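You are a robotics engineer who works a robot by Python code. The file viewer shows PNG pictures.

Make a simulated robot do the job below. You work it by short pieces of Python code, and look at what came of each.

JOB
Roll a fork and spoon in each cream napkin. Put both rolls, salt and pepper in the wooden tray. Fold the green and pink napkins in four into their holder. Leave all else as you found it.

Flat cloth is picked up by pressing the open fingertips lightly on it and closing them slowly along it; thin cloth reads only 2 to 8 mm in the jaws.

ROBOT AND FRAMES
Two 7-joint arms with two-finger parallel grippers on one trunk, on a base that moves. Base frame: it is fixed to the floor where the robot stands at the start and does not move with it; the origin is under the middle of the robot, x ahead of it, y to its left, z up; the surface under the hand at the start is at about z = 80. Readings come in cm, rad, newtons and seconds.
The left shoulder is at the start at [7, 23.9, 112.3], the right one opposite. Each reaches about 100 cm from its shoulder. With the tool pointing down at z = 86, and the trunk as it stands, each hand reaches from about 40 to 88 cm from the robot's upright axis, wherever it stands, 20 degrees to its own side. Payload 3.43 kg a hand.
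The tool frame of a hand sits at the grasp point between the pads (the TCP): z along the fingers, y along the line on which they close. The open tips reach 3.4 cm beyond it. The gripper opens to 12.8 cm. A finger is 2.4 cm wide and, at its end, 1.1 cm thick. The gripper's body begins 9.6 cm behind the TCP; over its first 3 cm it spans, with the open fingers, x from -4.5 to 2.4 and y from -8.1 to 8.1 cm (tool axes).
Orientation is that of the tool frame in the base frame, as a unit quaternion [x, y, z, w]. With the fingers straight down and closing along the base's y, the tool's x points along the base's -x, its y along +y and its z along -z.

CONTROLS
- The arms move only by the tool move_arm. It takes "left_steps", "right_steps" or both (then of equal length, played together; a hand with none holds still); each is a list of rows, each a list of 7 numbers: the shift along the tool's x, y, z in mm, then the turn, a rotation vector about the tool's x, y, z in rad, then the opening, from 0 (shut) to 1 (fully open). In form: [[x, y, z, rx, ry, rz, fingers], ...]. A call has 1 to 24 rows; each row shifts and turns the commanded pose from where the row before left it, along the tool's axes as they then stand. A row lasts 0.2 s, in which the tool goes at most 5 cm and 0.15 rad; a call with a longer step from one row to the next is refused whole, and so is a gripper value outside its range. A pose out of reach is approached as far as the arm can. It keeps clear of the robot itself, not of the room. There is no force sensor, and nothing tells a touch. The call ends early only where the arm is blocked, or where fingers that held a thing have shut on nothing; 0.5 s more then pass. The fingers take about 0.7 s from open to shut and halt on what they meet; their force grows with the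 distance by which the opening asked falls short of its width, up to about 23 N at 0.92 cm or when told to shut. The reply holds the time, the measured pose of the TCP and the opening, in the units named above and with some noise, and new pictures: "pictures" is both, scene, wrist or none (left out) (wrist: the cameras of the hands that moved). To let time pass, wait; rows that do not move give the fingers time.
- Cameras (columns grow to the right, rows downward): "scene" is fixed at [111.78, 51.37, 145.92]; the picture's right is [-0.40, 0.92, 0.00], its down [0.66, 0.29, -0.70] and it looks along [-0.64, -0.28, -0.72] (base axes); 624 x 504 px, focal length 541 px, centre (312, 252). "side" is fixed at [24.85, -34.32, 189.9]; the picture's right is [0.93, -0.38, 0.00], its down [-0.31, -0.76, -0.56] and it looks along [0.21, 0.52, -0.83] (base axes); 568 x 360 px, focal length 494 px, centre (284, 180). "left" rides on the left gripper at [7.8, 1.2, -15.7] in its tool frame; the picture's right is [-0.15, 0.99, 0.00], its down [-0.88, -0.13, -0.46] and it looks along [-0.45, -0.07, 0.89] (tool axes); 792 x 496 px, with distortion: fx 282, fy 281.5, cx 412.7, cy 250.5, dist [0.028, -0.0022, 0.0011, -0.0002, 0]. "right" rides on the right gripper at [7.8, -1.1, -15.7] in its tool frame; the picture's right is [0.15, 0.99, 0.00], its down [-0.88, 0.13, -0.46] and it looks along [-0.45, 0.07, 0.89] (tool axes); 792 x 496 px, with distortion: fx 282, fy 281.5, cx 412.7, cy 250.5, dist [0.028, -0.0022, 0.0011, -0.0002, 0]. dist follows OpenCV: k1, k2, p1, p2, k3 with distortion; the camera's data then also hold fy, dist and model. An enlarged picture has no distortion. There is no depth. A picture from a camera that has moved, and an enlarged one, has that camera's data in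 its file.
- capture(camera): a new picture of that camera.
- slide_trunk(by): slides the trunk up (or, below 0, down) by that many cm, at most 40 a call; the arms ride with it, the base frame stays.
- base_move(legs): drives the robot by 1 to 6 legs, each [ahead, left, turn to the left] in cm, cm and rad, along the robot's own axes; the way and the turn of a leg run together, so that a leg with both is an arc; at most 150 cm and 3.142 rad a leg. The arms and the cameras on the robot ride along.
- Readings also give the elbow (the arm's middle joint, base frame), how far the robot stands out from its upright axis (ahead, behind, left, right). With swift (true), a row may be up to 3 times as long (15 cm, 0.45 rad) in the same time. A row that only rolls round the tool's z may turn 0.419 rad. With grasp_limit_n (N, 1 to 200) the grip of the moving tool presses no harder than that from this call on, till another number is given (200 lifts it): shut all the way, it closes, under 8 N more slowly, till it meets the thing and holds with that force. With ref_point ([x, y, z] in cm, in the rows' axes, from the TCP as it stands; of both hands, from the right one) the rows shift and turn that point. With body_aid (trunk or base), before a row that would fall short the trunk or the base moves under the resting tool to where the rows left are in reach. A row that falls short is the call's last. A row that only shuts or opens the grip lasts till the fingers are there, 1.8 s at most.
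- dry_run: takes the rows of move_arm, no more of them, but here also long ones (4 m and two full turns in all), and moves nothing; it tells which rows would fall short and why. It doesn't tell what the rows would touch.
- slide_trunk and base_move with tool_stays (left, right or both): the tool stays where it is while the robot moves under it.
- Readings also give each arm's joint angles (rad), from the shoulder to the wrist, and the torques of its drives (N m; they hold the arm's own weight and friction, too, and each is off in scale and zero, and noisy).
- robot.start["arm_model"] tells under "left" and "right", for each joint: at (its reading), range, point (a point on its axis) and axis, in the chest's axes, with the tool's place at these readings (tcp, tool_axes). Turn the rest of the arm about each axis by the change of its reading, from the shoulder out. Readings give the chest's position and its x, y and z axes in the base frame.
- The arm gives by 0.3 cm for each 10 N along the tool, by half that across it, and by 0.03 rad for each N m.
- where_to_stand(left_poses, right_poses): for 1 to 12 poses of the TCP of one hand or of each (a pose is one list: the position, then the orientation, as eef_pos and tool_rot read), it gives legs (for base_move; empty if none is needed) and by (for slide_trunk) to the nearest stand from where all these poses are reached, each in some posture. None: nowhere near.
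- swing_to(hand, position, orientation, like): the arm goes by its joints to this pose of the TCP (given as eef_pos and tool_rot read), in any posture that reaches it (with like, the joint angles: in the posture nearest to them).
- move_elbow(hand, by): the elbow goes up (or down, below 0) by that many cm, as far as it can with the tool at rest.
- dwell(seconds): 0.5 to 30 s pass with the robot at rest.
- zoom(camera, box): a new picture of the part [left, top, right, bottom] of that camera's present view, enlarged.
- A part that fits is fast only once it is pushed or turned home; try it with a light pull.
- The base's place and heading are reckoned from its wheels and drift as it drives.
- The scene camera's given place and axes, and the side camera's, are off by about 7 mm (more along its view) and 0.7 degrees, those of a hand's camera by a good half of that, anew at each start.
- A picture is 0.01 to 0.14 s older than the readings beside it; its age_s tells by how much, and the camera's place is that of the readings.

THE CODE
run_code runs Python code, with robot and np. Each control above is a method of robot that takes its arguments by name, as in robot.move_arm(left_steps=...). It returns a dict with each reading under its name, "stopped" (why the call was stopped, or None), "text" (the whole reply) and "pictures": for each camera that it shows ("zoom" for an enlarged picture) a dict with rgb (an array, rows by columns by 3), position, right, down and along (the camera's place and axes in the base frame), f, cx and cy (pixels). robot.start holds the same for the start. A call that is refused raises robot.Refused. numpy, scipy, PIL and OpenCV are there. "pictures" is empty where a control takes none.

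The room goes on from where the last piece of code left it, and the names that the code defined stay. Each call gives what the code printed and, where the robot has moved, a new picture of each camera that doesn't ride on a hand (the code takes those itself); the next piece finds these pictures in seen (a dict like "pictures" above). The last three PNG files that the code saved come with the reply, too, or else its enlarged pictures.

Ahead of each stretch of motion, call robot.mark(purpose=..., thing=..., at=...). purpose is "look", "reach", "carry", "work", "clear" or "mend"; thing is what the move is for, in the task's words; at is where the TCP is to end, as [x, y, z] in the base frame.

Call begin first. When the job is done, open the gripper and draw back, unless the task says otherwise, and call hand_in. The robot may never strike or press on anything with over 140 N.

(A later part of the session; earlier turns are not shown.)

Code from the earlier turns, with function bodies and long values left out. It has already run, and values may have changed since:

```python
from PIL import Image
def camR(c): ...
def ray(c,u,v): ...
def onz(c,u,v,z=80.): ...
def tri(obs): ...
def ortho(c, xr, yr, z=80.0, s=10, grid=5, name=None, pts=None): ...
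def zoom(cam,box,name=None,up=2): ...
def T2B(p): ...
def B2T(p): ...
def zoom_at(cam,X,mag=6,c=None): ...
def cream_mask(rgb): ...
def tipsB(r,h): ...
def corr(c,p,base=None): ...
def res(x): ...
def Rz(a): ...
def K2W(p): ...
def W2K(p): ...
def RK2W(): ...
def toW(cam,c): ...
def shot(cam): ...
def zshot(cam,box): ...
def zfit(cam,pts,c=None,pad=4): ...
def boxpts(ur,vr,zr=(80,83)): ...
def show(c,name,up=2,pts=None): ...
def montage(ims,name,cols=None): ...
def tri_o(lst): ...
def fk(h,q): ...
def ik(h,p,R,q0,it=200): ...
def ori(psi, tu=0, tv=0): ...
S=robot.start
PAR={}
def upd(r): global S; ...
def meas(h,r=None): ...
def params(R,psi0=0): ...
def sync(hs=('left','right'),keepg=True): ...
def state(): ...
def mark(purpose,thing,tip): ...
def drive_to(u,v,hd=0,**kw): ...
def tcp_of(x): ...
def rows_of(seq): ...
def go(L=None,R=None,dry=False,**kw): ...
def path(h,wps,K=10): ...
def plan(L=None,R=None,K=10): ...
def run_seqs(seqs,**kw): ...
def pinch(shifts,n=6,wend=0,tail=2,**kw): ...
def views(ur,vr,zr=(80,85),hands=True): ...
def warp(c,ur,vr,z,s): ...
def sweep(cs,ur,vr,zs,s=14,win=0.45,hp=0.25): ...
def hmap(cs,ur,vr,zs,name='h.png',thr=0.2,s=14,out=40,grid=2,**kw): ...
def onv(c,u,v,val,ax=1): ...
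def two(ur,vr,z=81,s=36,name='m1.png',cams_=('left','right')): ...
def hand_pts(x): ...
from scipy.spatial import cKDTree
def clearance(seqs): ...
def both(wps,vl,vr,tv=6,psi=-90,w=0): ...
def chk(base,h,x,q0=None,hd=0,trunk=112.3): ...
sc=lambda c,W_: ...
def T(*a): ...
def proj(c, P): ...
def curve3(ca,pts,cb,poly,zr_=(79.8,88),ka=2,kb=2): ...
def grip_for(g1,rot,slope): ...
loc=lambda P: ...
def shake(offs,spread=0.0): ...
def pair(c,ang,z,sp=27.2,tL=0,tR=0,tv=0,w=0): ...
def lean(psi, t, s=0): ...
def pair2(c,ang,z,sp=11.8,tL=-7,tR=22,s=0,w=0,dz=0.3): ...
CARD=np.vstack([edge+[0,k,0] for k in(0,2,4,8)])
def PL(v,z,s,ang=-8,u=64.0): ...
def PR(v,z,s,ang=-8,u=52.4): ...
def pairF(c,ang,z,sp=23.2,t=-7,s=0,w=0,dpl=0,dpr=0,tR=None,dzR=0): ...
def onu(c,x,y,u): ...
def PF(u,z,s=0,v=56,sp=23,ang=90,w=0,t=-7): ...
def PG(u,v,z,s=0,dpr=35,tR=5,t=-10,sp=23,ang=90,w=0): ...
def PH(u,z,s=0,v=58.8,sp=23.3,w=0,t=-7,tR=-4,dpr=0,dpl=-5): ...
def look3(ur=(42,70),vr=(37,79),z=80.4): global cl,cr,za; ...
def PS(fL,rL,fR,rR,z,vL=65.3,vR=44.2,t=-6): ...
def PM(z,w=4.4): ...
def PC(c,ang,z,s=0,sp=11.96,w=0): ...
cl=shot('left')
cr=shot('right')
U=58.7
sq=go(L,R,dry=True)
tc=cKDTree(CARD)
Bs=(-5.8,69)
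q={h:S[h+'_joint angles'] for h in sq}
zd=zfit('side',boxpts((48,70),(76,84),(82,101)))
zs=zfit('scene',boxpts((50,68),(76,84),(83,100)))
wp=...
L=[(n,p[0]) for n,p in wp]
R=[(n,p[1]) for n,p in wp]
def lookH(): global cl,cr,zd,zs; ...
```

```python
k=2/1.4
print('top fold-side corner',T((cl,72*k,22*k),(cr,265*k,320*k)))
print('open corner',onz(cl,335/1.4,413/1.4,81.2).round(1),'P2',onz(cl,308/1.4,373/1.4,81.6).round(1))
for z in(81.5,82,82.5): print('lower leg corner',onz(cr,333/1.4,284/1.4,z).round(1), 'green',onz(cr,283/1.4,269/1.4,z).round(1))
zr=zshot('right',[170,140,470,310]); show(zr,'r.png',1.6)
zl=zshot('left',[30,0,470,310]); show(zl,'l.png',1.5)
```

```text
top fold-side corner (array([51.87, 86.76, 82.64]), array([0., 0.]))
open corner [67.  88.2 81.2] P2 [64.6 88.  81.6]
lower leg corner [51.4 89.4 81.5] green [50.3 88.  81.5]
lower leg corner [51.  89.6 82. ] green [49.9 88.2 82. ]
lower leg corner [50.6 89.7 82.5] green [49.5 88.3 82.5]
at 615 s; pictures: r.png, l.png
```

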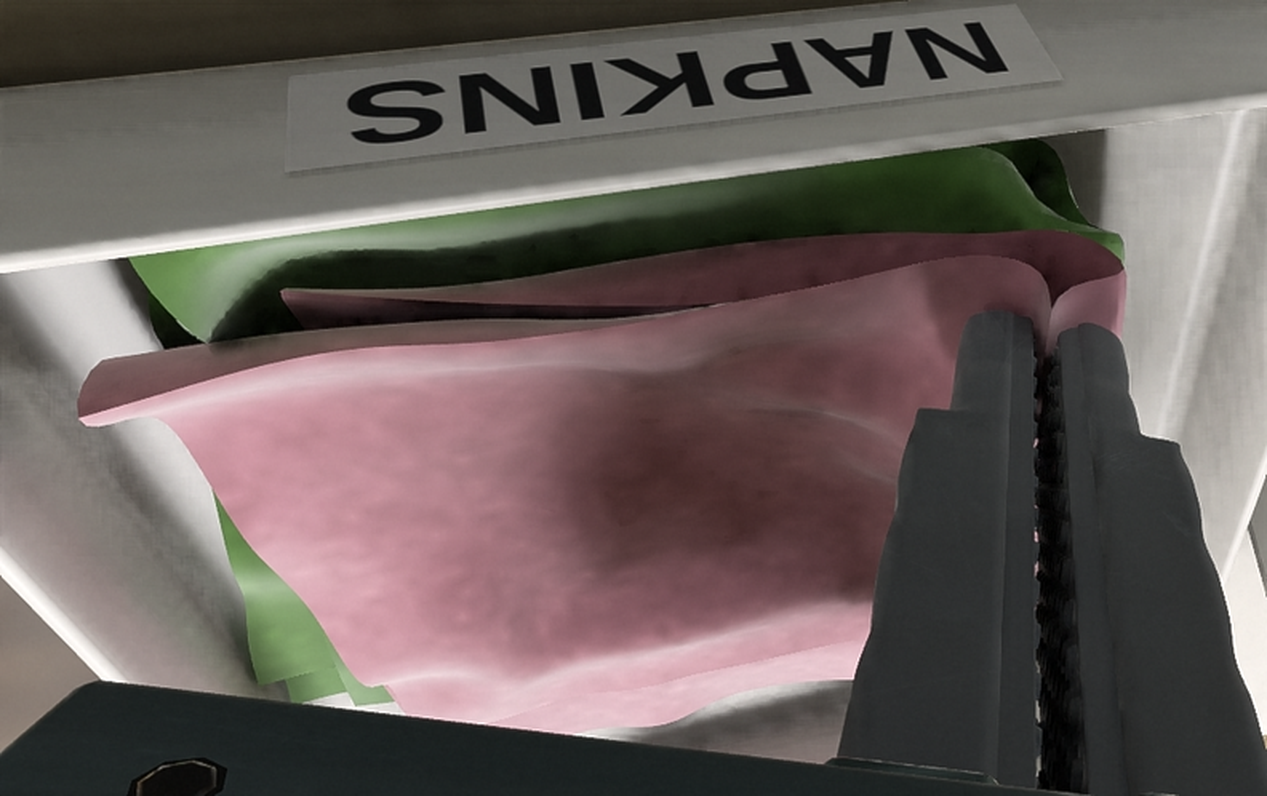

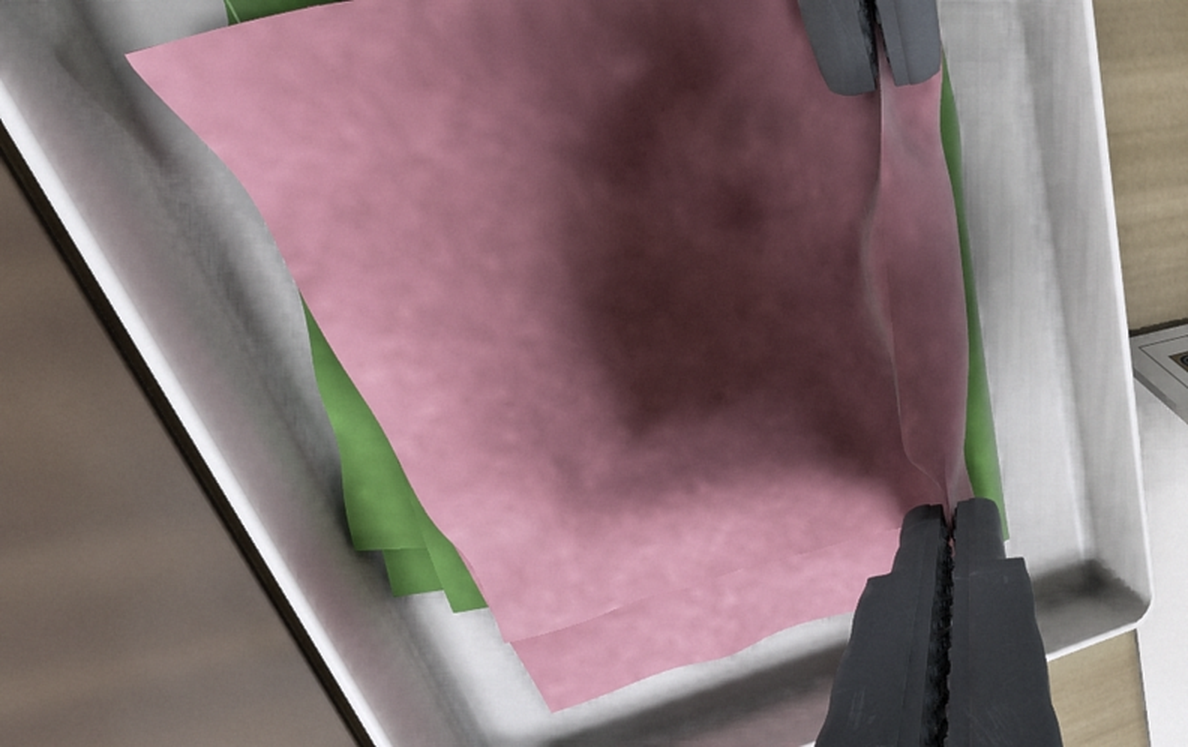

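```python
def PC(c,ang,z,s=0,sp=11.96,w=0): return pair2(c,ang,z,sp=sp,s=s,w=w)
wpA=[(3,PC((U,101.1),-2,83.2,30))]
wpB=[(3,PC((U,102.05),-2,83.75,30,w=2.2)),(3,PC((U,102.0),-2,85.0,30,w=2.2))]
wpC=[(3,PC((U,104.3),-2,84.8,33,w=2.2))]
wp=wpA+wpB+wpC
L=[(n,p[0]) for n,p in wp]; R=[(n,p[1]) for n,p in wp]
sq=go(L,R,dry=True); print(clearance(sq))
print({h:np.round([tc.query(hand_pts(x))[0].min() for x in sq[h]],1) for h in sq})
rim=np.array([(u,v,83.5) for u in np.linspace(48.3,69.8,44) for v in (85.2,86,106,106.8)]+[(u,v,83.5) for v in np.linspace(85.2,106.8,44) for u in (48.3,49,69.1,69.8)])
tr=cKDTree(rim); print({h:np.round([tr.query(hand_pts(x))[0].min() for x in sq[h]],1) for h in sq})
```

```text
left rows 12 max step 10.6 0.059
right rows 12 max step 10.6 0.059
every row is in reach
[5.5 5.5 5.5 5.5 5.5 5.5 5.5 5.5 5.5 5.5 5.5 5.5 5.5]
{'left': array([5.5, 5.3, 5.1, 4.9, 4.2, 3.5, 3. , 3. , 3.1, 3.1, 2.8, 1.9, 0.9]), 'right': array([10.1,  9.9,  9.8,  9.6,  9.4,  9.2,  9.2,  9.4,  9.6,  9.8,  9.7,
        9.5,  9.2])}
{'left': array([3.3, 3.2, 3.2, 3.2, 2.9, 2.4, 2.2, 2.6, 3. , 3.3, 3.1, 2.7, 2. ]), 'right': array([2.6, 2.6, 2.5, 2.3, 2.2, 1.8, 1.9, 2.3, 2.6, 2.5, 2.5, 2.4, 1.7])}
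at 615 s; pictures: scene, side
```

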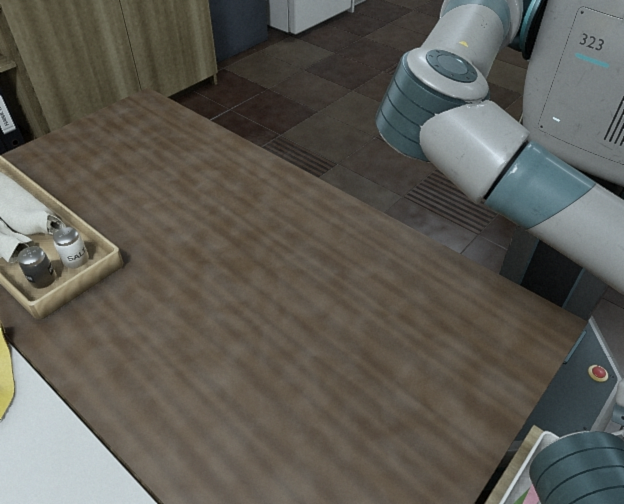

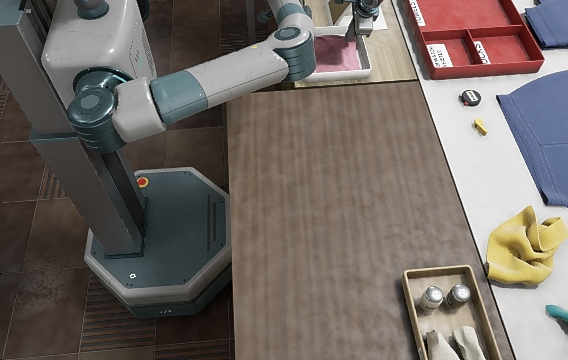

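```python
go([(n,p[0]) for n,p in wpA],[(n,p[1]) for n,p in wpA])
mark('clear','pink napkin',(58.7,102,85))
go([(n,p[0]) for n,p in wpB],[(n,p[1]) for n,p in wpB])
zr=zshot('right',[170,140,490,320]); show(zr,'r.png',1.5)
zl=zshot('left',[30,0,490,320]); show(zl,'l.png',1.5)
zd=zfit('side',boxpts((50,71),(84,108),(80,86))); show(zd,'b.png',1.6)
```

```text
left tip [ 64.7  100.83  83.15] ori [-1.8 -6.  30.2] w 0.26 | err [ 0.02 -0.07 -0.05] q [ 1.75  0.37 -2.11  1.23  1.6  -1.64  0.78]
right tip [ 52.69 101.28  83.5 ] ori [-1.9 23.  29.2] w 0.26 | err [-0.04 -0.03 -0.  ] q [ 1.64 -0.19 -1.83  1.53 -2.09  0.94 -1.04]
base [-5.8 69. ] 0.25 t 616.0
left tip [ 64.72 101.77  84.94] ori [-1.8 -6.1 30.2] w 2.16 | err [ 0.04 -0.02 -0.06] q [ 1.78  0.39 -2.1   1.23  1.6  -1.66  0.76]
right tip [ 52.73 102.17  85.27] ori [-1.9 22.9 29. ] w 2.16 | err [ 0.01 -0.04 -0.03] q [ 1.66 -0.2  -1.81  1.5  -2.04  0.95 -1.06]
base [-5.8 69. ] 0.25 t 617.9
at 618 s; pictures: scene, side, r.png, l.png, b.png
```

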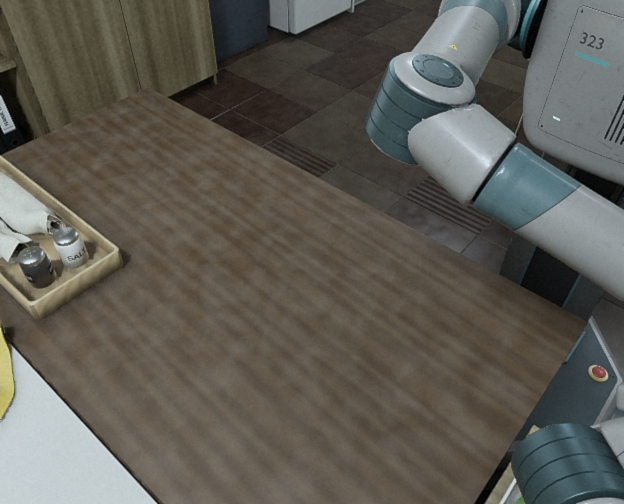

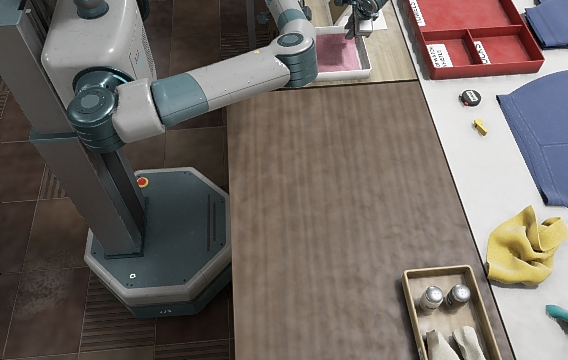

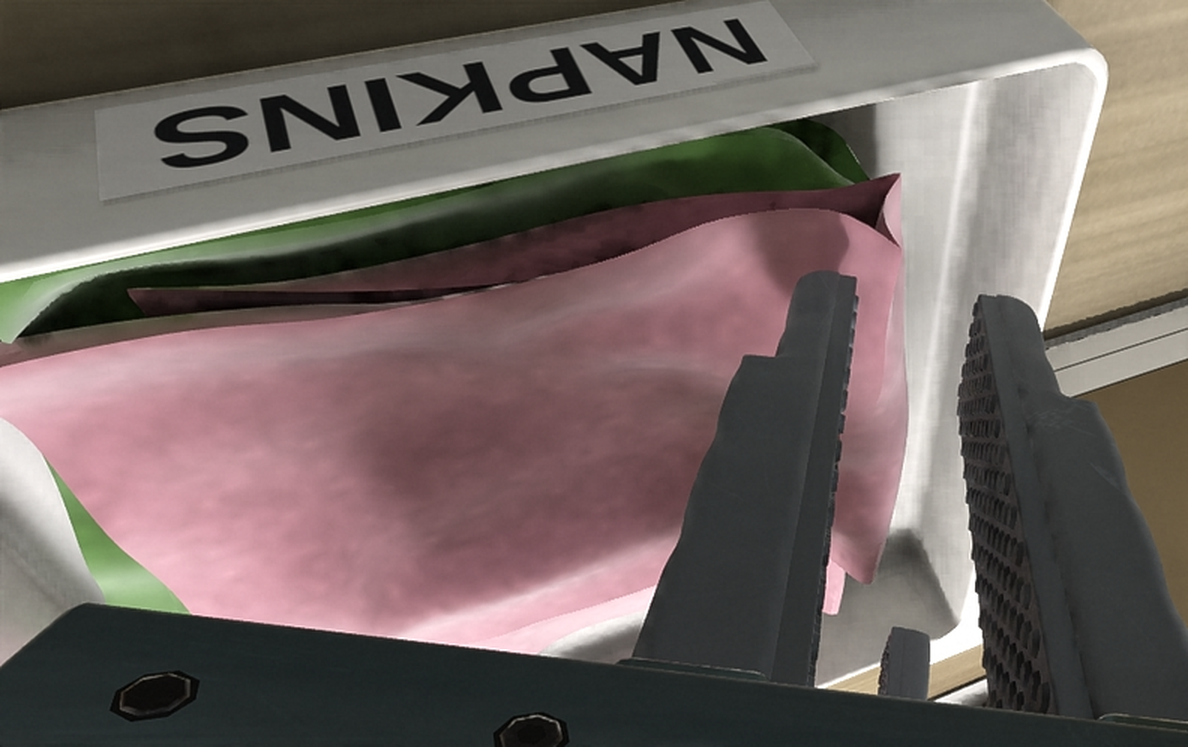

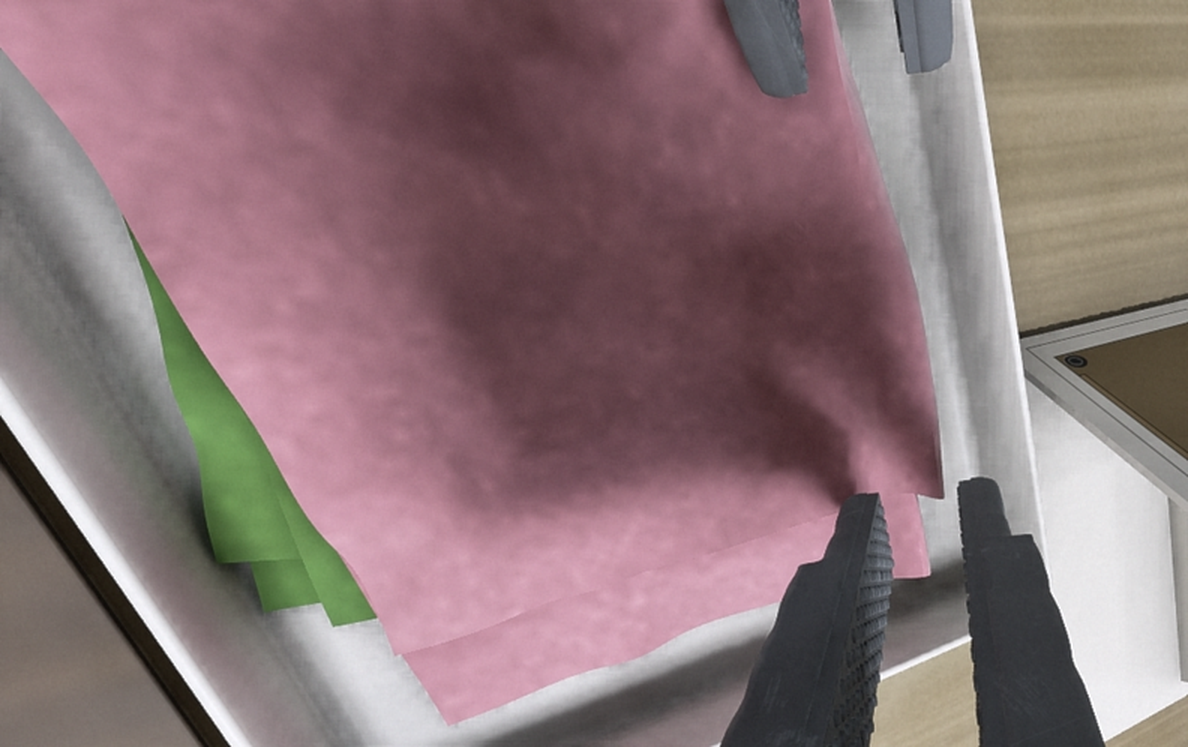

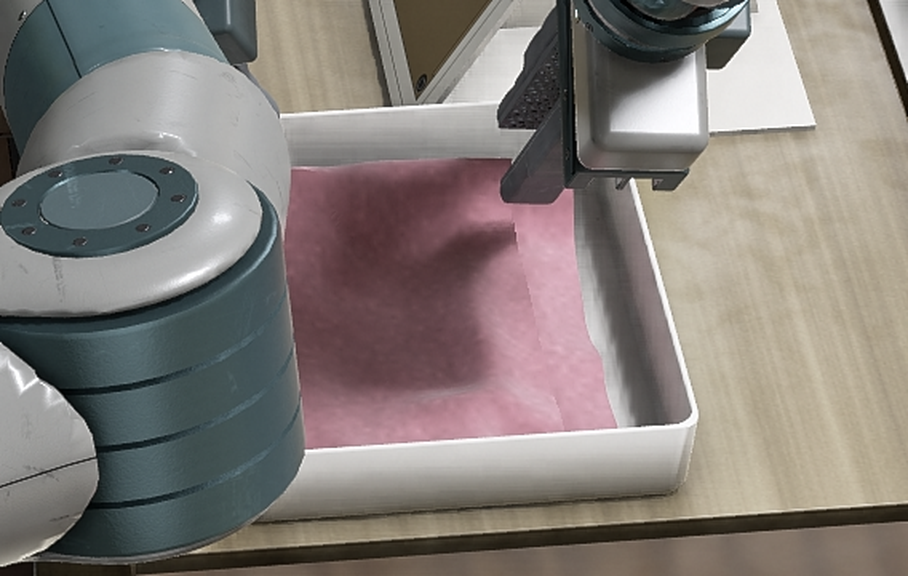

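```python
mark('clear','pink napkin',(58,90,96))
wp=[(3,PC((U,99.3),-2,89.5,25,w=3.5)),(6,PC((58.5,90),-2,96,8,sp=13,w=8))]
L=[(n,p[0]) for n,p in wp]; R=[(n,p[1]) for n,p in wp]
sq=go(L,R,dry=True); print(clearance(sq)); print({h:np.round([tc.query(hand_pts(x))[0].min() for x in sq[h]],1) for h in sq})
go(L,R)
cl=shot('left'); cr=shot('right')
zl=zfit('left',boxpts((48,70),(85,107),(80,84))); zr=zfit('right',boxpts((48,70),(85,107),(80,84))); zd=zfit('side',boxpts((48,70),(85,107),(80,84)))
show(zl,'l.png',1.5); show(zr,'r.png',1.5); show(zd,'b.png',1.6)
```

```text
left rows 9 max step 19.4 0.061
right rows 9 max step 19.5 0.061
every row is in reach
[5.5 5.5 5.5 5.5 5.5 5.6 5.8 5.9 6.2 6.4]
{'left': array([ 3.1,  3.6,  4.3,  5.2,  6.2,  7.2,  8.4,  9.7, 11.1, 12.6]), 'right': array([ 9.8, 10.7, 11.7, 12.6, 13.6, 14.5, 15.6, 16.7, 17.9, 19.1])}
left tip [64.98 89.7  95.96] ori [-2.2 -6.7  8.5] w 8.05 | err [-0.01 -0.07 -0.04] q [ 1.88  0.37 -1.89  1.15  1.88 -1.69  0.69]
right tip [52.01 90.19 96.29] ori [-1.8 22.2  7.6] w 8.05 | err [ 0.01 -0.04 -0.01] q [ 1.93 -0.12 -1.72  1.59 -1.63  1.3  -1.34]
base [-5.8 69. ] 0.25 t 620.1
at 620 s; pictures: scene, side, l.png, r.png, b.png
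```

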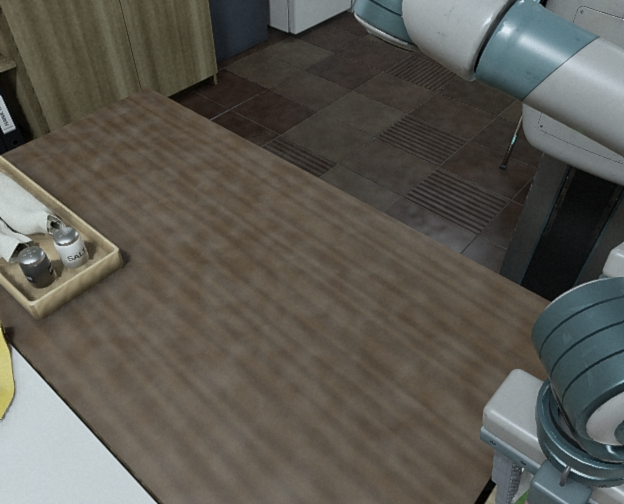

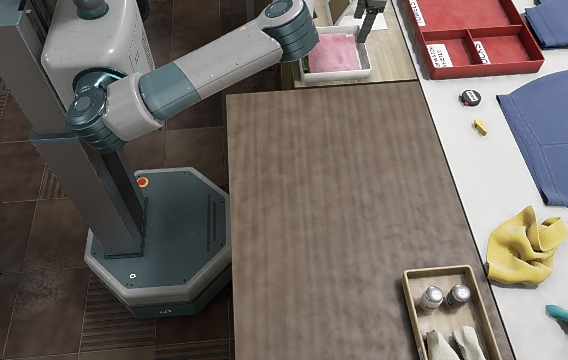

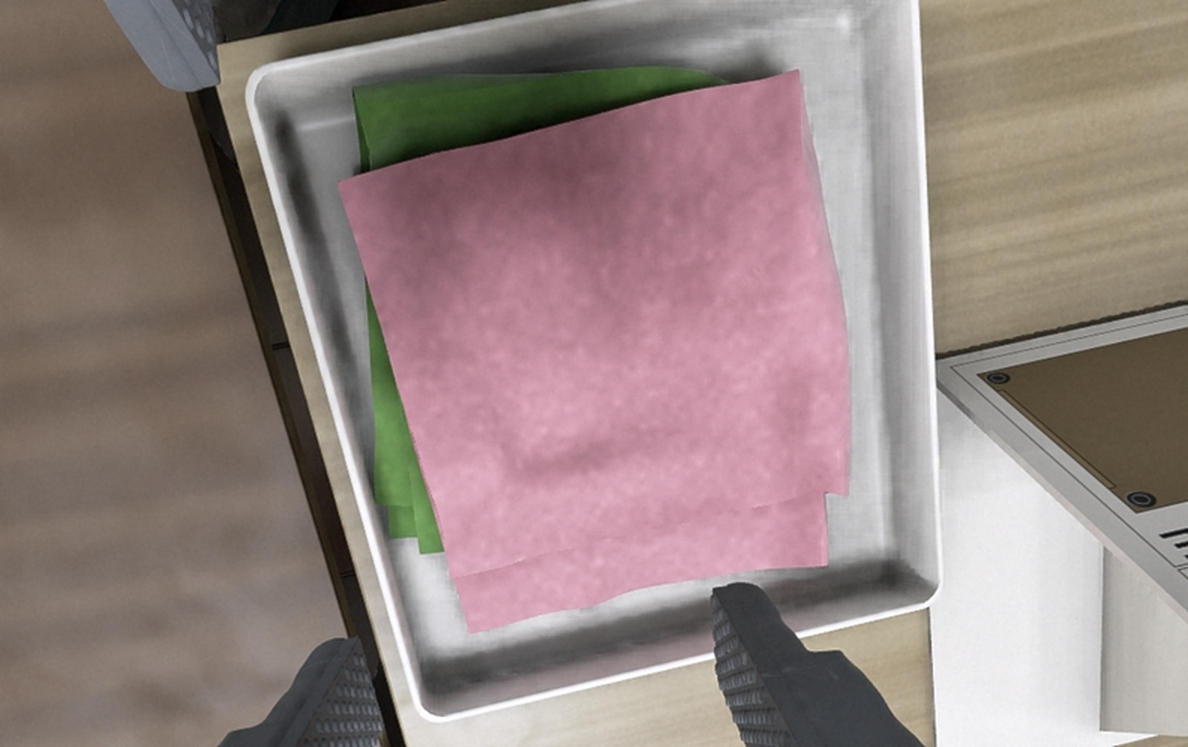

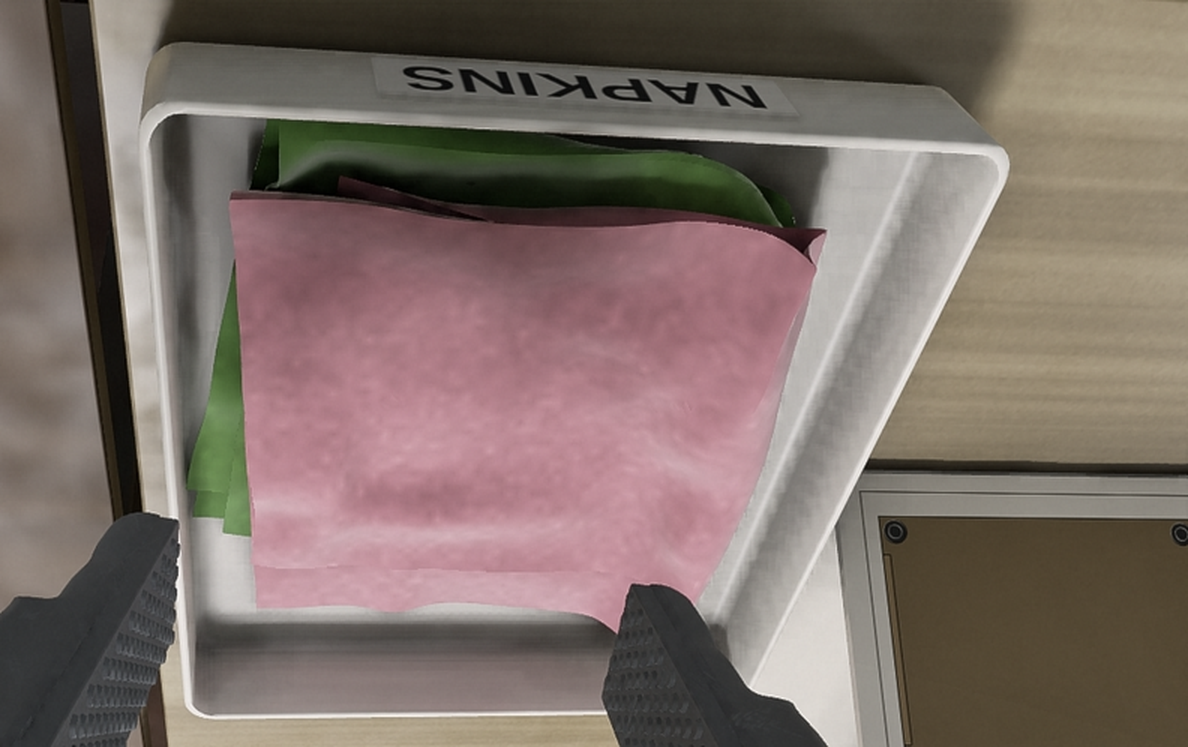

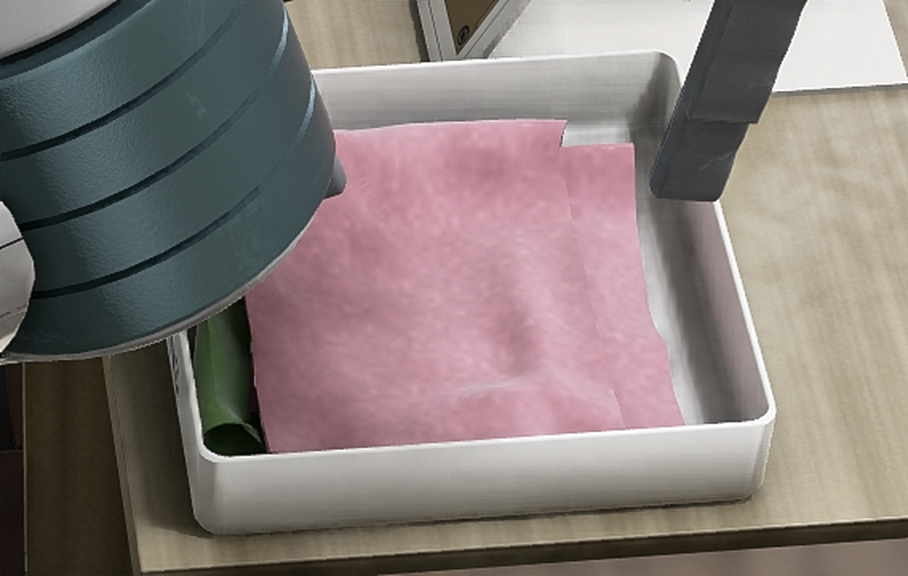

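```python
k=2/1.5; kd=2/1.6
print('near -v',T((zl,338*k,182*k),(zr,229*k,199*k)))
print('near +v',T((zl,798*k,70*k),(zr,816*k,268*k)))
print('far -v',T((zl,469*k,633*k),(zr,257*k,608*k)))
print('P2',T((zl,451*k,577*k),(zr,252*k,566*k)))
print('far +v',T((zl,828*k,566*k),(zd,634*kd,143*kd)))
print('outer fold',T((zl,849*k,494*k),(zd,567*kd,120*kd)))
t1=zfit('scene',boxpts((64,82),(-26,20),(80,92))); t2=zfit('side',boxpts((64,82),(-26,20),(80,92)))
show(t1,'a.png',1.5); show(t2,'b.png',1.8)
A=Image.fromarray(robot.start['pictures']['side']['rgb']); B_=Image.fromarray(shot('side')['rgb'])
C=Image.fromarray(robot.start['pictures']['scene']['rgb']); D=Image.fromarray(shot('scene')['rgb'])
I=Image.new('RGB',(1248,360+504)); I.paste(A,(0,0)); I.paste(B_,(624,0)); I.paste(C,(0,360)); I.paste(D,(624,360)); I.save('o.png')
```

```text
near -v (array([51.26, 86.99, 82.15]), array([0.03, 0.03]))
near +v (array([ 51.08, 101.98,  84.37]), array([0.04, 0.04]))
far -v (array([67.32, 87.89, 80.4 ]), array([0.07, 0.07]))
P2 (array([64.85, 87.68, 80.82]), array([0.06, 0.06]))
far +v (array([ 67.39, 102.37,  82.77]), array([0.19, 0.19]))
outer fold (array([ 64.7 , 103.01,  83.6 ]), array([0.24, 0.24]))
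at 620 s; pictures: a.png, b.png, o.png
```

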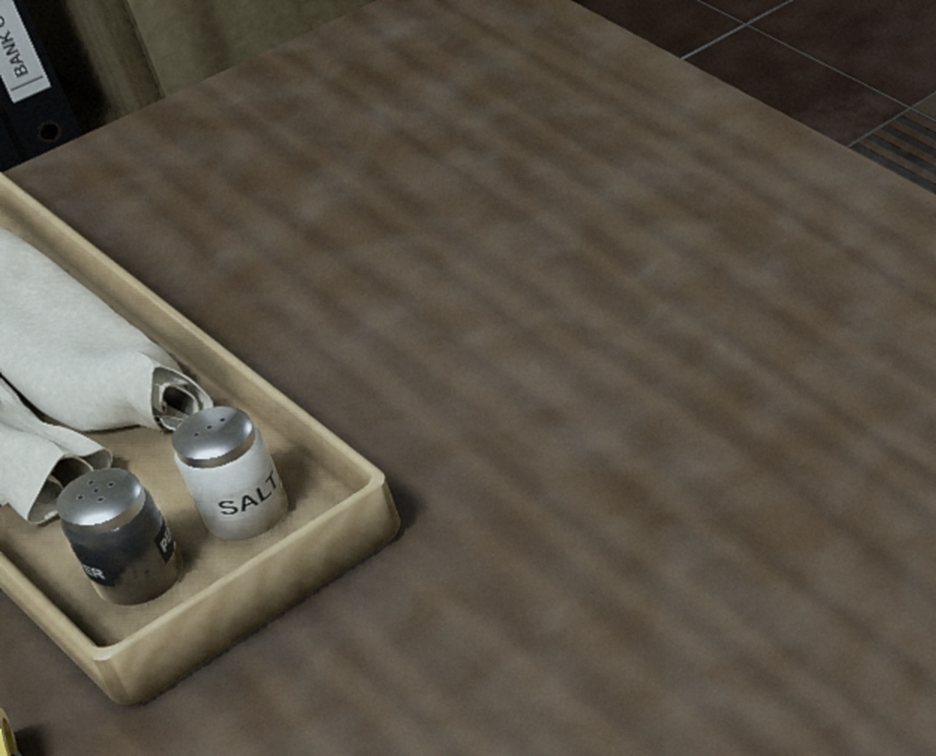

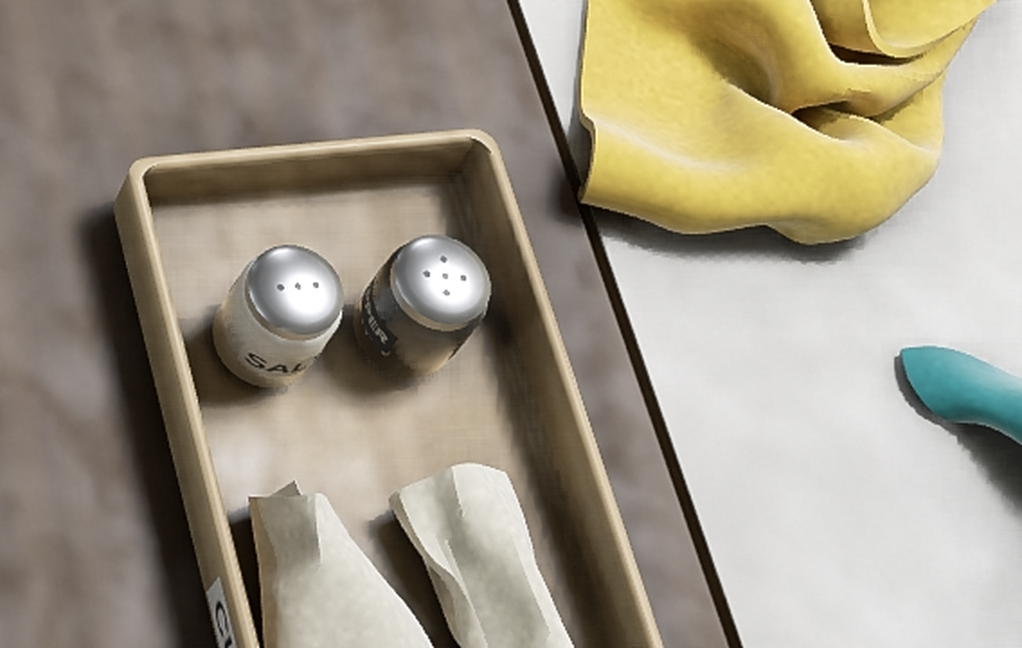

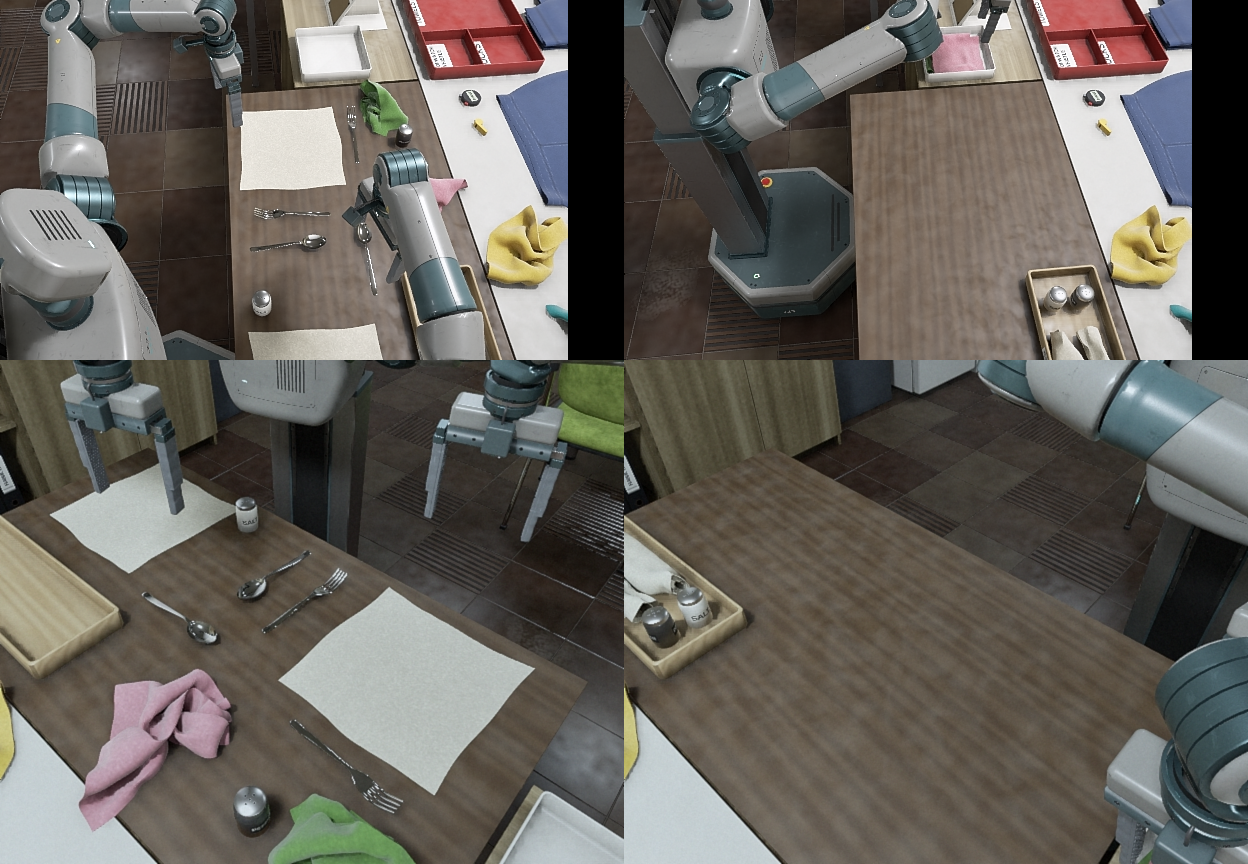

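```python
from scipy.ndimage import uniform_filter, gaussian_filter
ur=(48,70); vr=(85,107); s_=12
zs_=np.arange(80,85.6,0.1); sc=[]
def hp(I):
    g=np.asarray(I,float)[...,1]; g=np.log(g+10); return gaussian_filter(g,1.0)-gaussian_filter(g,6)
for z in zs_:
    a=np.clip(hp(ortho(zl,ur,vr,z,s_,0)),-.03,.03); b=np.clip(hp(ortho(zr,ur,vr,z,s_,0)),-.03,.03)
    f=lambda x: gaussian_filter(x,9)
    sc.append(f(a*b)/np.sqrt(f(a*a)*f(b*b)+1e-12))
sc=np.array(sc); Z=zs_[sc.argmax(0)]; Q=sc.max(0)
np.set_printoptions(linewidth=200)
vs=np.arange(102,87,-2); print('v    ',vs)
for u in np.arange(66,51,-2):
    print(u,[ '%.1f(%.1f)'%(Z[int((70-u)*s_),int((107-v)*s_)],Q[int((70-u)*s_),int((107-v)*s_)]) for v in vs])
```

```text
v     [102 100  98  96  94  92  90  88]
66 ['81.1(0.3)', '80.8(0.7)', '80.7(0.5)', '80.5(0.5)', '80.6(0.5)', '80.5(0.6)', '80.6(0.5)', '80.5(0.7)']
64 ['83.5(0.4)', '81.0(0.6)', '81.0(0.8)', '81.0(0.7)', '81.0(0.6)', '80.9(0.4)', '84.1(0.5)', '80.9(0.6)']
62 ['81.0(0.3)', '81.0(0.7)', '81.2(0.8)', '81.4(0.8)', '81.6(0.8)', '81.6(0.7)', '81.5(0.7)', '81.0(0.6)']
60 ['83.1(0.7)', '81.1(0.6)', '80.9(0.6)', '80.9(0.8)', '80.8(0.9)', '80.9(0.8)', '81.6(0.6)', '81.4(0.8)']
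58 ['84.5(0.5)', '81.7(0.3)', '80.9(0.7)', '80.9(0.8)', '80.9(0.8)', '80.9(0.8)', '81.2(0.7)', '81.3(0.7)']
56 ['84.7(0.5)', '82.6(0.5)', '81.8(0.5)', '81.0(0.5)', '80.9(0.7)', '81.0(0.8)', '81.1(0.8)', '81.3(0.8)']
54 ['83.9(0.8)', '82.8(0.5)', '82.2(0.4)', '81.6(0.3)', '81.3(0.5)', '81.3(0.5)', '81.2(0.6)', '81.2(0.6)']
52 ['84.9(0.7)', '82.9(0.7)', '83.0(0.6)', '83.1(0.5)', '82.9(0.6)', '82.8(0.6)', '82.7(0.5)', '82.2(0.6)']
at 620 s; pictures: none, as the robot has not moved
```

```python
U2=58.1
wp=[(6,PC((U2,98.3),-2,86.5,24,sp=11.3,w=0.4)),(2,PC((U2,100.2),-2,84.4,28,sp=11.3,w=0.4)),(3,PC((U2,102.0),-2,83.2,30,sp=11.3,w=0.4)),(3,PC((U2,102.6),-2,81.9,30,sp=11.3,w=0.4))]
L=[(n,p[0]) for n,p in wp]; R=[(n,p[1]) for n,p in wp]
sq=go(L,R,dry=True); print(clearance(sq)); print({h:np.round([tc.query(hand_pts(x))[0].min() for x in sq[h]],1) for h in sq})
def fing_pts(x):
    p,R_=tcp_of(x); w=x[6]/2
    return np.array([(a,b*(w+th),c) for a in np.linspace(-1.2,1.2,5) for b in np.linspace(-1,1,7) for c,th in [(3.4,1.1),(2.6,1.2),(1.8,1.3),(1,1.4),(0,1.9),(-1,1.9),(-2,1.9),(-3,1.9),(-4,1.9),(-5,1.9)]])@R_.T+p
print({h:np.round([tr.query(fing_pts(x))[0].min() for x in sq[h]],1) for h in sq})
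print({h:fing_pts(sq[h][-1])[:,2].min().round(2) for h in sq})
```

```text
left rows 14 max step 24.7 0.054
right rows 14 max step 24.4 0.054
every row is in reach
[6.4 6.  5.6 5.3 5.1 4.9 4.9 4.9 4.9 4.9 4.9 4.9 4.9 4.9 4.9]
{'left': array([12.6, 11.5, 10.4,  9.5,  8.7,  8. ,  7.4,  6.4,  5.6,  4.8,  4.2,  3.8,  3.5,  3.3,  3.2]), 'right': array([19.1, 17.7, 16.5, 15.3, 14.2, 13.2, 12.3, 11.3, 10.6, 10.1,  9.7,  9.4,  9.2,  9.1,  9. ])}
{'left': array([11.7,  9.6,  8.4,  7.3,  6.2,  5.4,  4.8,  4.3,  4.2,  4.1,  3.5,  3.1,  2.8,  2.6,  2.6]), 'right': array([11.6,  9.7,  8. ,  6.5,  5.2,  4.1,  3.3,  2.6,  2.2,  1.9,  1.8,  1.6,  1.3,  1.1,  1. ])}
{'left': np.float64(81.12), 'right': np.float64(81.16)}
at 620 s; pictures: scene, side
```

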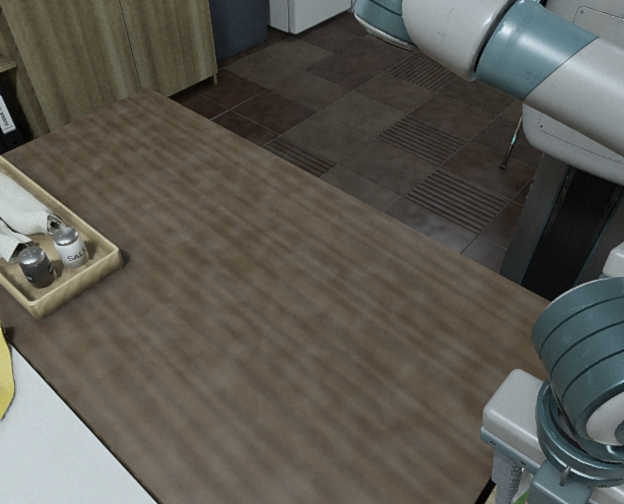

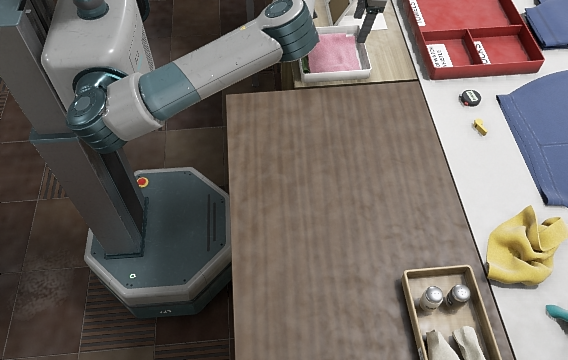

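```python
U2=58.4
def PQ(v,z,s,w=0.4): return PC((U2,v),-2,z,s,sp=11.1,w=w)
wp=[(6,PQ(98.3,86.5,24)),(2,PQ(100.2,84.4,28)),(3,PQ(102.0,83.2,30)),(3,PQ(102.6,81.9,30))]
mark('work','pink napkin',(58.4,102.6,81.9))
go([(n,p[0]) for n,p in wp],[(n,p[1]) for n,p in wp])
zr=zshot('right',[170,140,490,320]); show(zr,'r.png',1.4)
zl=zshot('left',[30,0,490,320]); show(zl,'l.png',1.4)
```

```text
left tip [ 63.93 102.33  81.85] ori [-1.7 -6.  30.2] w 0.38 | err [-0.02 -0.08 -0.05] q [ 1.75  0.4  -2.13  1.26  1.59 -1.61  0.8 ]
right tip [ 52.92 102.75  82.19] ori [-2.  23.  29.1] w 0.4 | err [ 0.07 -0.05 -0.01] q [ 1.62 -0.22 -1.85  1.47 -2.08  0.92 -1.05]
base [-5.8 69. ] 0.25 t 624.0
at 624 s; pictures: scene, side, r.png, l.png
```

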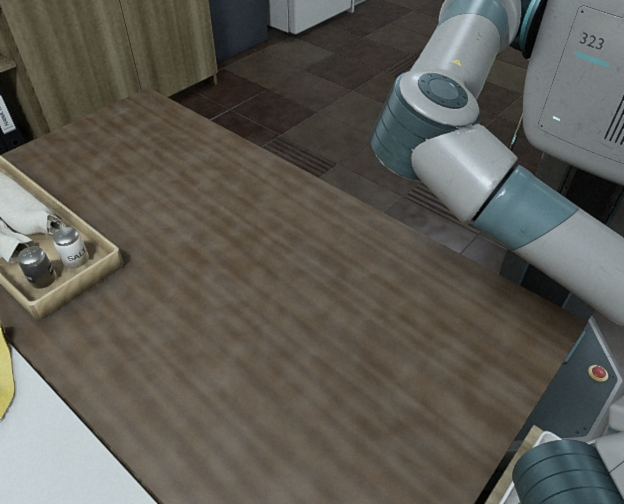

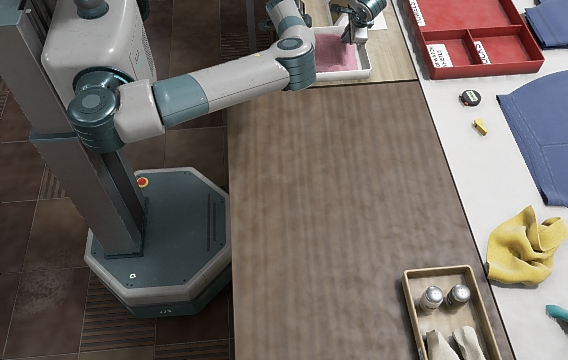

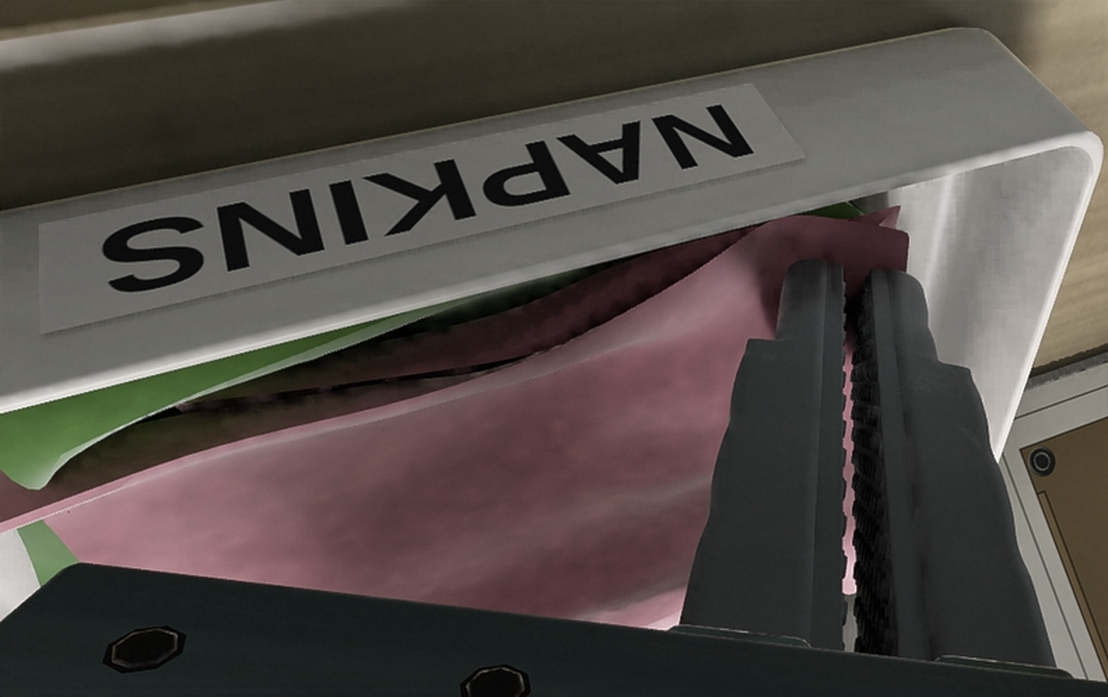

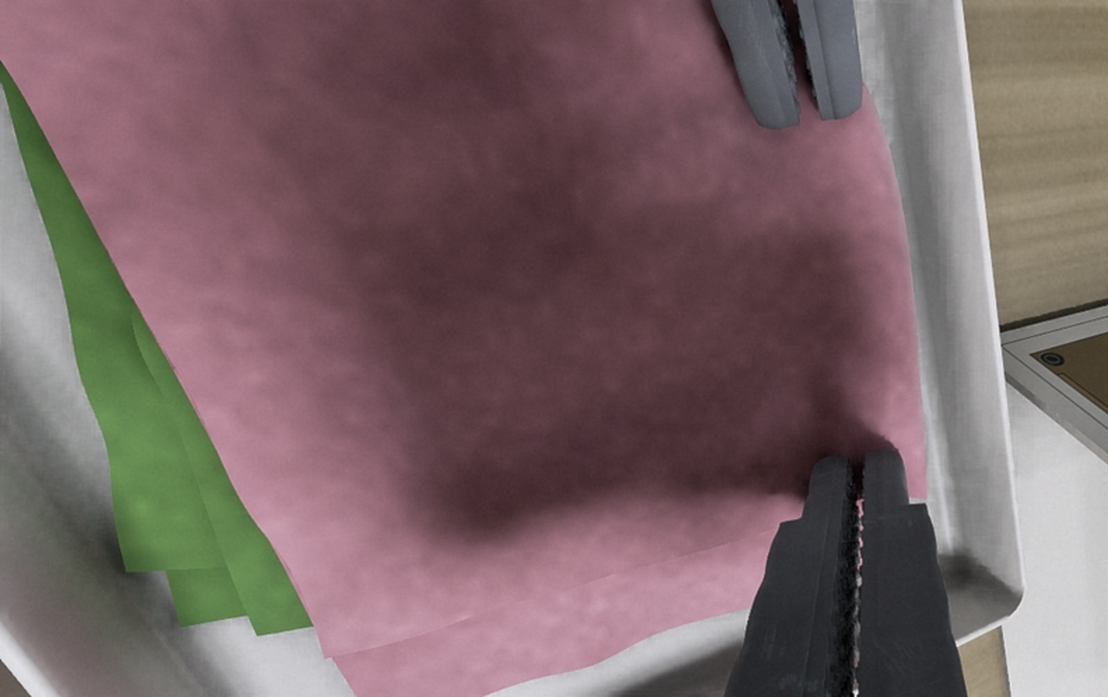

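```python
wp=[(2,PQ(102.8,81.35,29)),(1,PQ(102.8,81.35,29))]
go([(n,p[0]) for n,p in wp],[(n,p[1]) for n,p in wp])
mark('clear','pink napkin',(58,88,98))
wp=[(3,PQ(101.9,85.0,29)),(2,PQ(99,89.5,24,w=1.5)),(7,PC((58.0,88),-2,98,6,sp=13,w=12.8))]
L=[(n,p[0]) for n,p in wp]; R=[(n,p[1]) for n,p in wp]
sq=go(L,R,dry=True); c=clearance(sq); cc=min(tc.query(hand_pts(x))[0].min() for x in sq['left']); print(c,cc)
if c.min()>2.6 and cc>2.5: go(L,R)
cl=shot('left'); cr=shot('right')
zl=zfit('left',boxpts((48,70),(85,107),(80,84))); zr=zfit('right',boxpts((48,70),(85,107),(80,84))); zd=zfit('side',boxpts((48,70),(85,107),(80,84)))
show(zl,'l.png',1.5); show(zr,'r.png',1.5); show(zd,'b.png',1.6)
```

```text
left tip [ 63.94 102.46  81.55] ori [-1.7 -6.1 29.4] w 0.36 | err [-0.01 -0.14  0.2 ] q [ 1.74  0.41 -2.13  1.26  1.59 -1.6   0.79]
right tip [ 52.91 102.94  81.83] ori [-2.  23.  28.4] w 0.38 | err [ 0.05 -0.06  0.18] q [ 1.61 -0.24 -1.85  1.44 -2.07  0.92 -1.06]
base [-5.8 69. ] 0.25 t 624.7
left rows 12 max step 28.0 0.055
right rows 12 max step 28.0 0.055
every row is in reach
[4.7 4.7 4.7 4.7 4.7 4.7 4.7 4.9 5.1 5.3 5.6 6.  6.4] 3.003353601463077
left tip [64.51 87.73 97.95] ori [-2.  -6.8  6.3] w 12.8 | err [ 0.02 -0.05 -0.05] q [ 1.9   0.36 -1.86  1.15  1.92 -1.71  0.71]
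right tip [51.52 88.2  98.28] ori [-2.  22.2  5.4] w 12.77 | err [ 0.02 -0.03 -0.02] q [ 1.97 -0.09 -1.71  1.62 -1.58  1.34 -1.36]
base [-5.8 69. ] 0.25 t 627.5
at 628 s; pictures: scene, side, l.png, r.png, b.png
```

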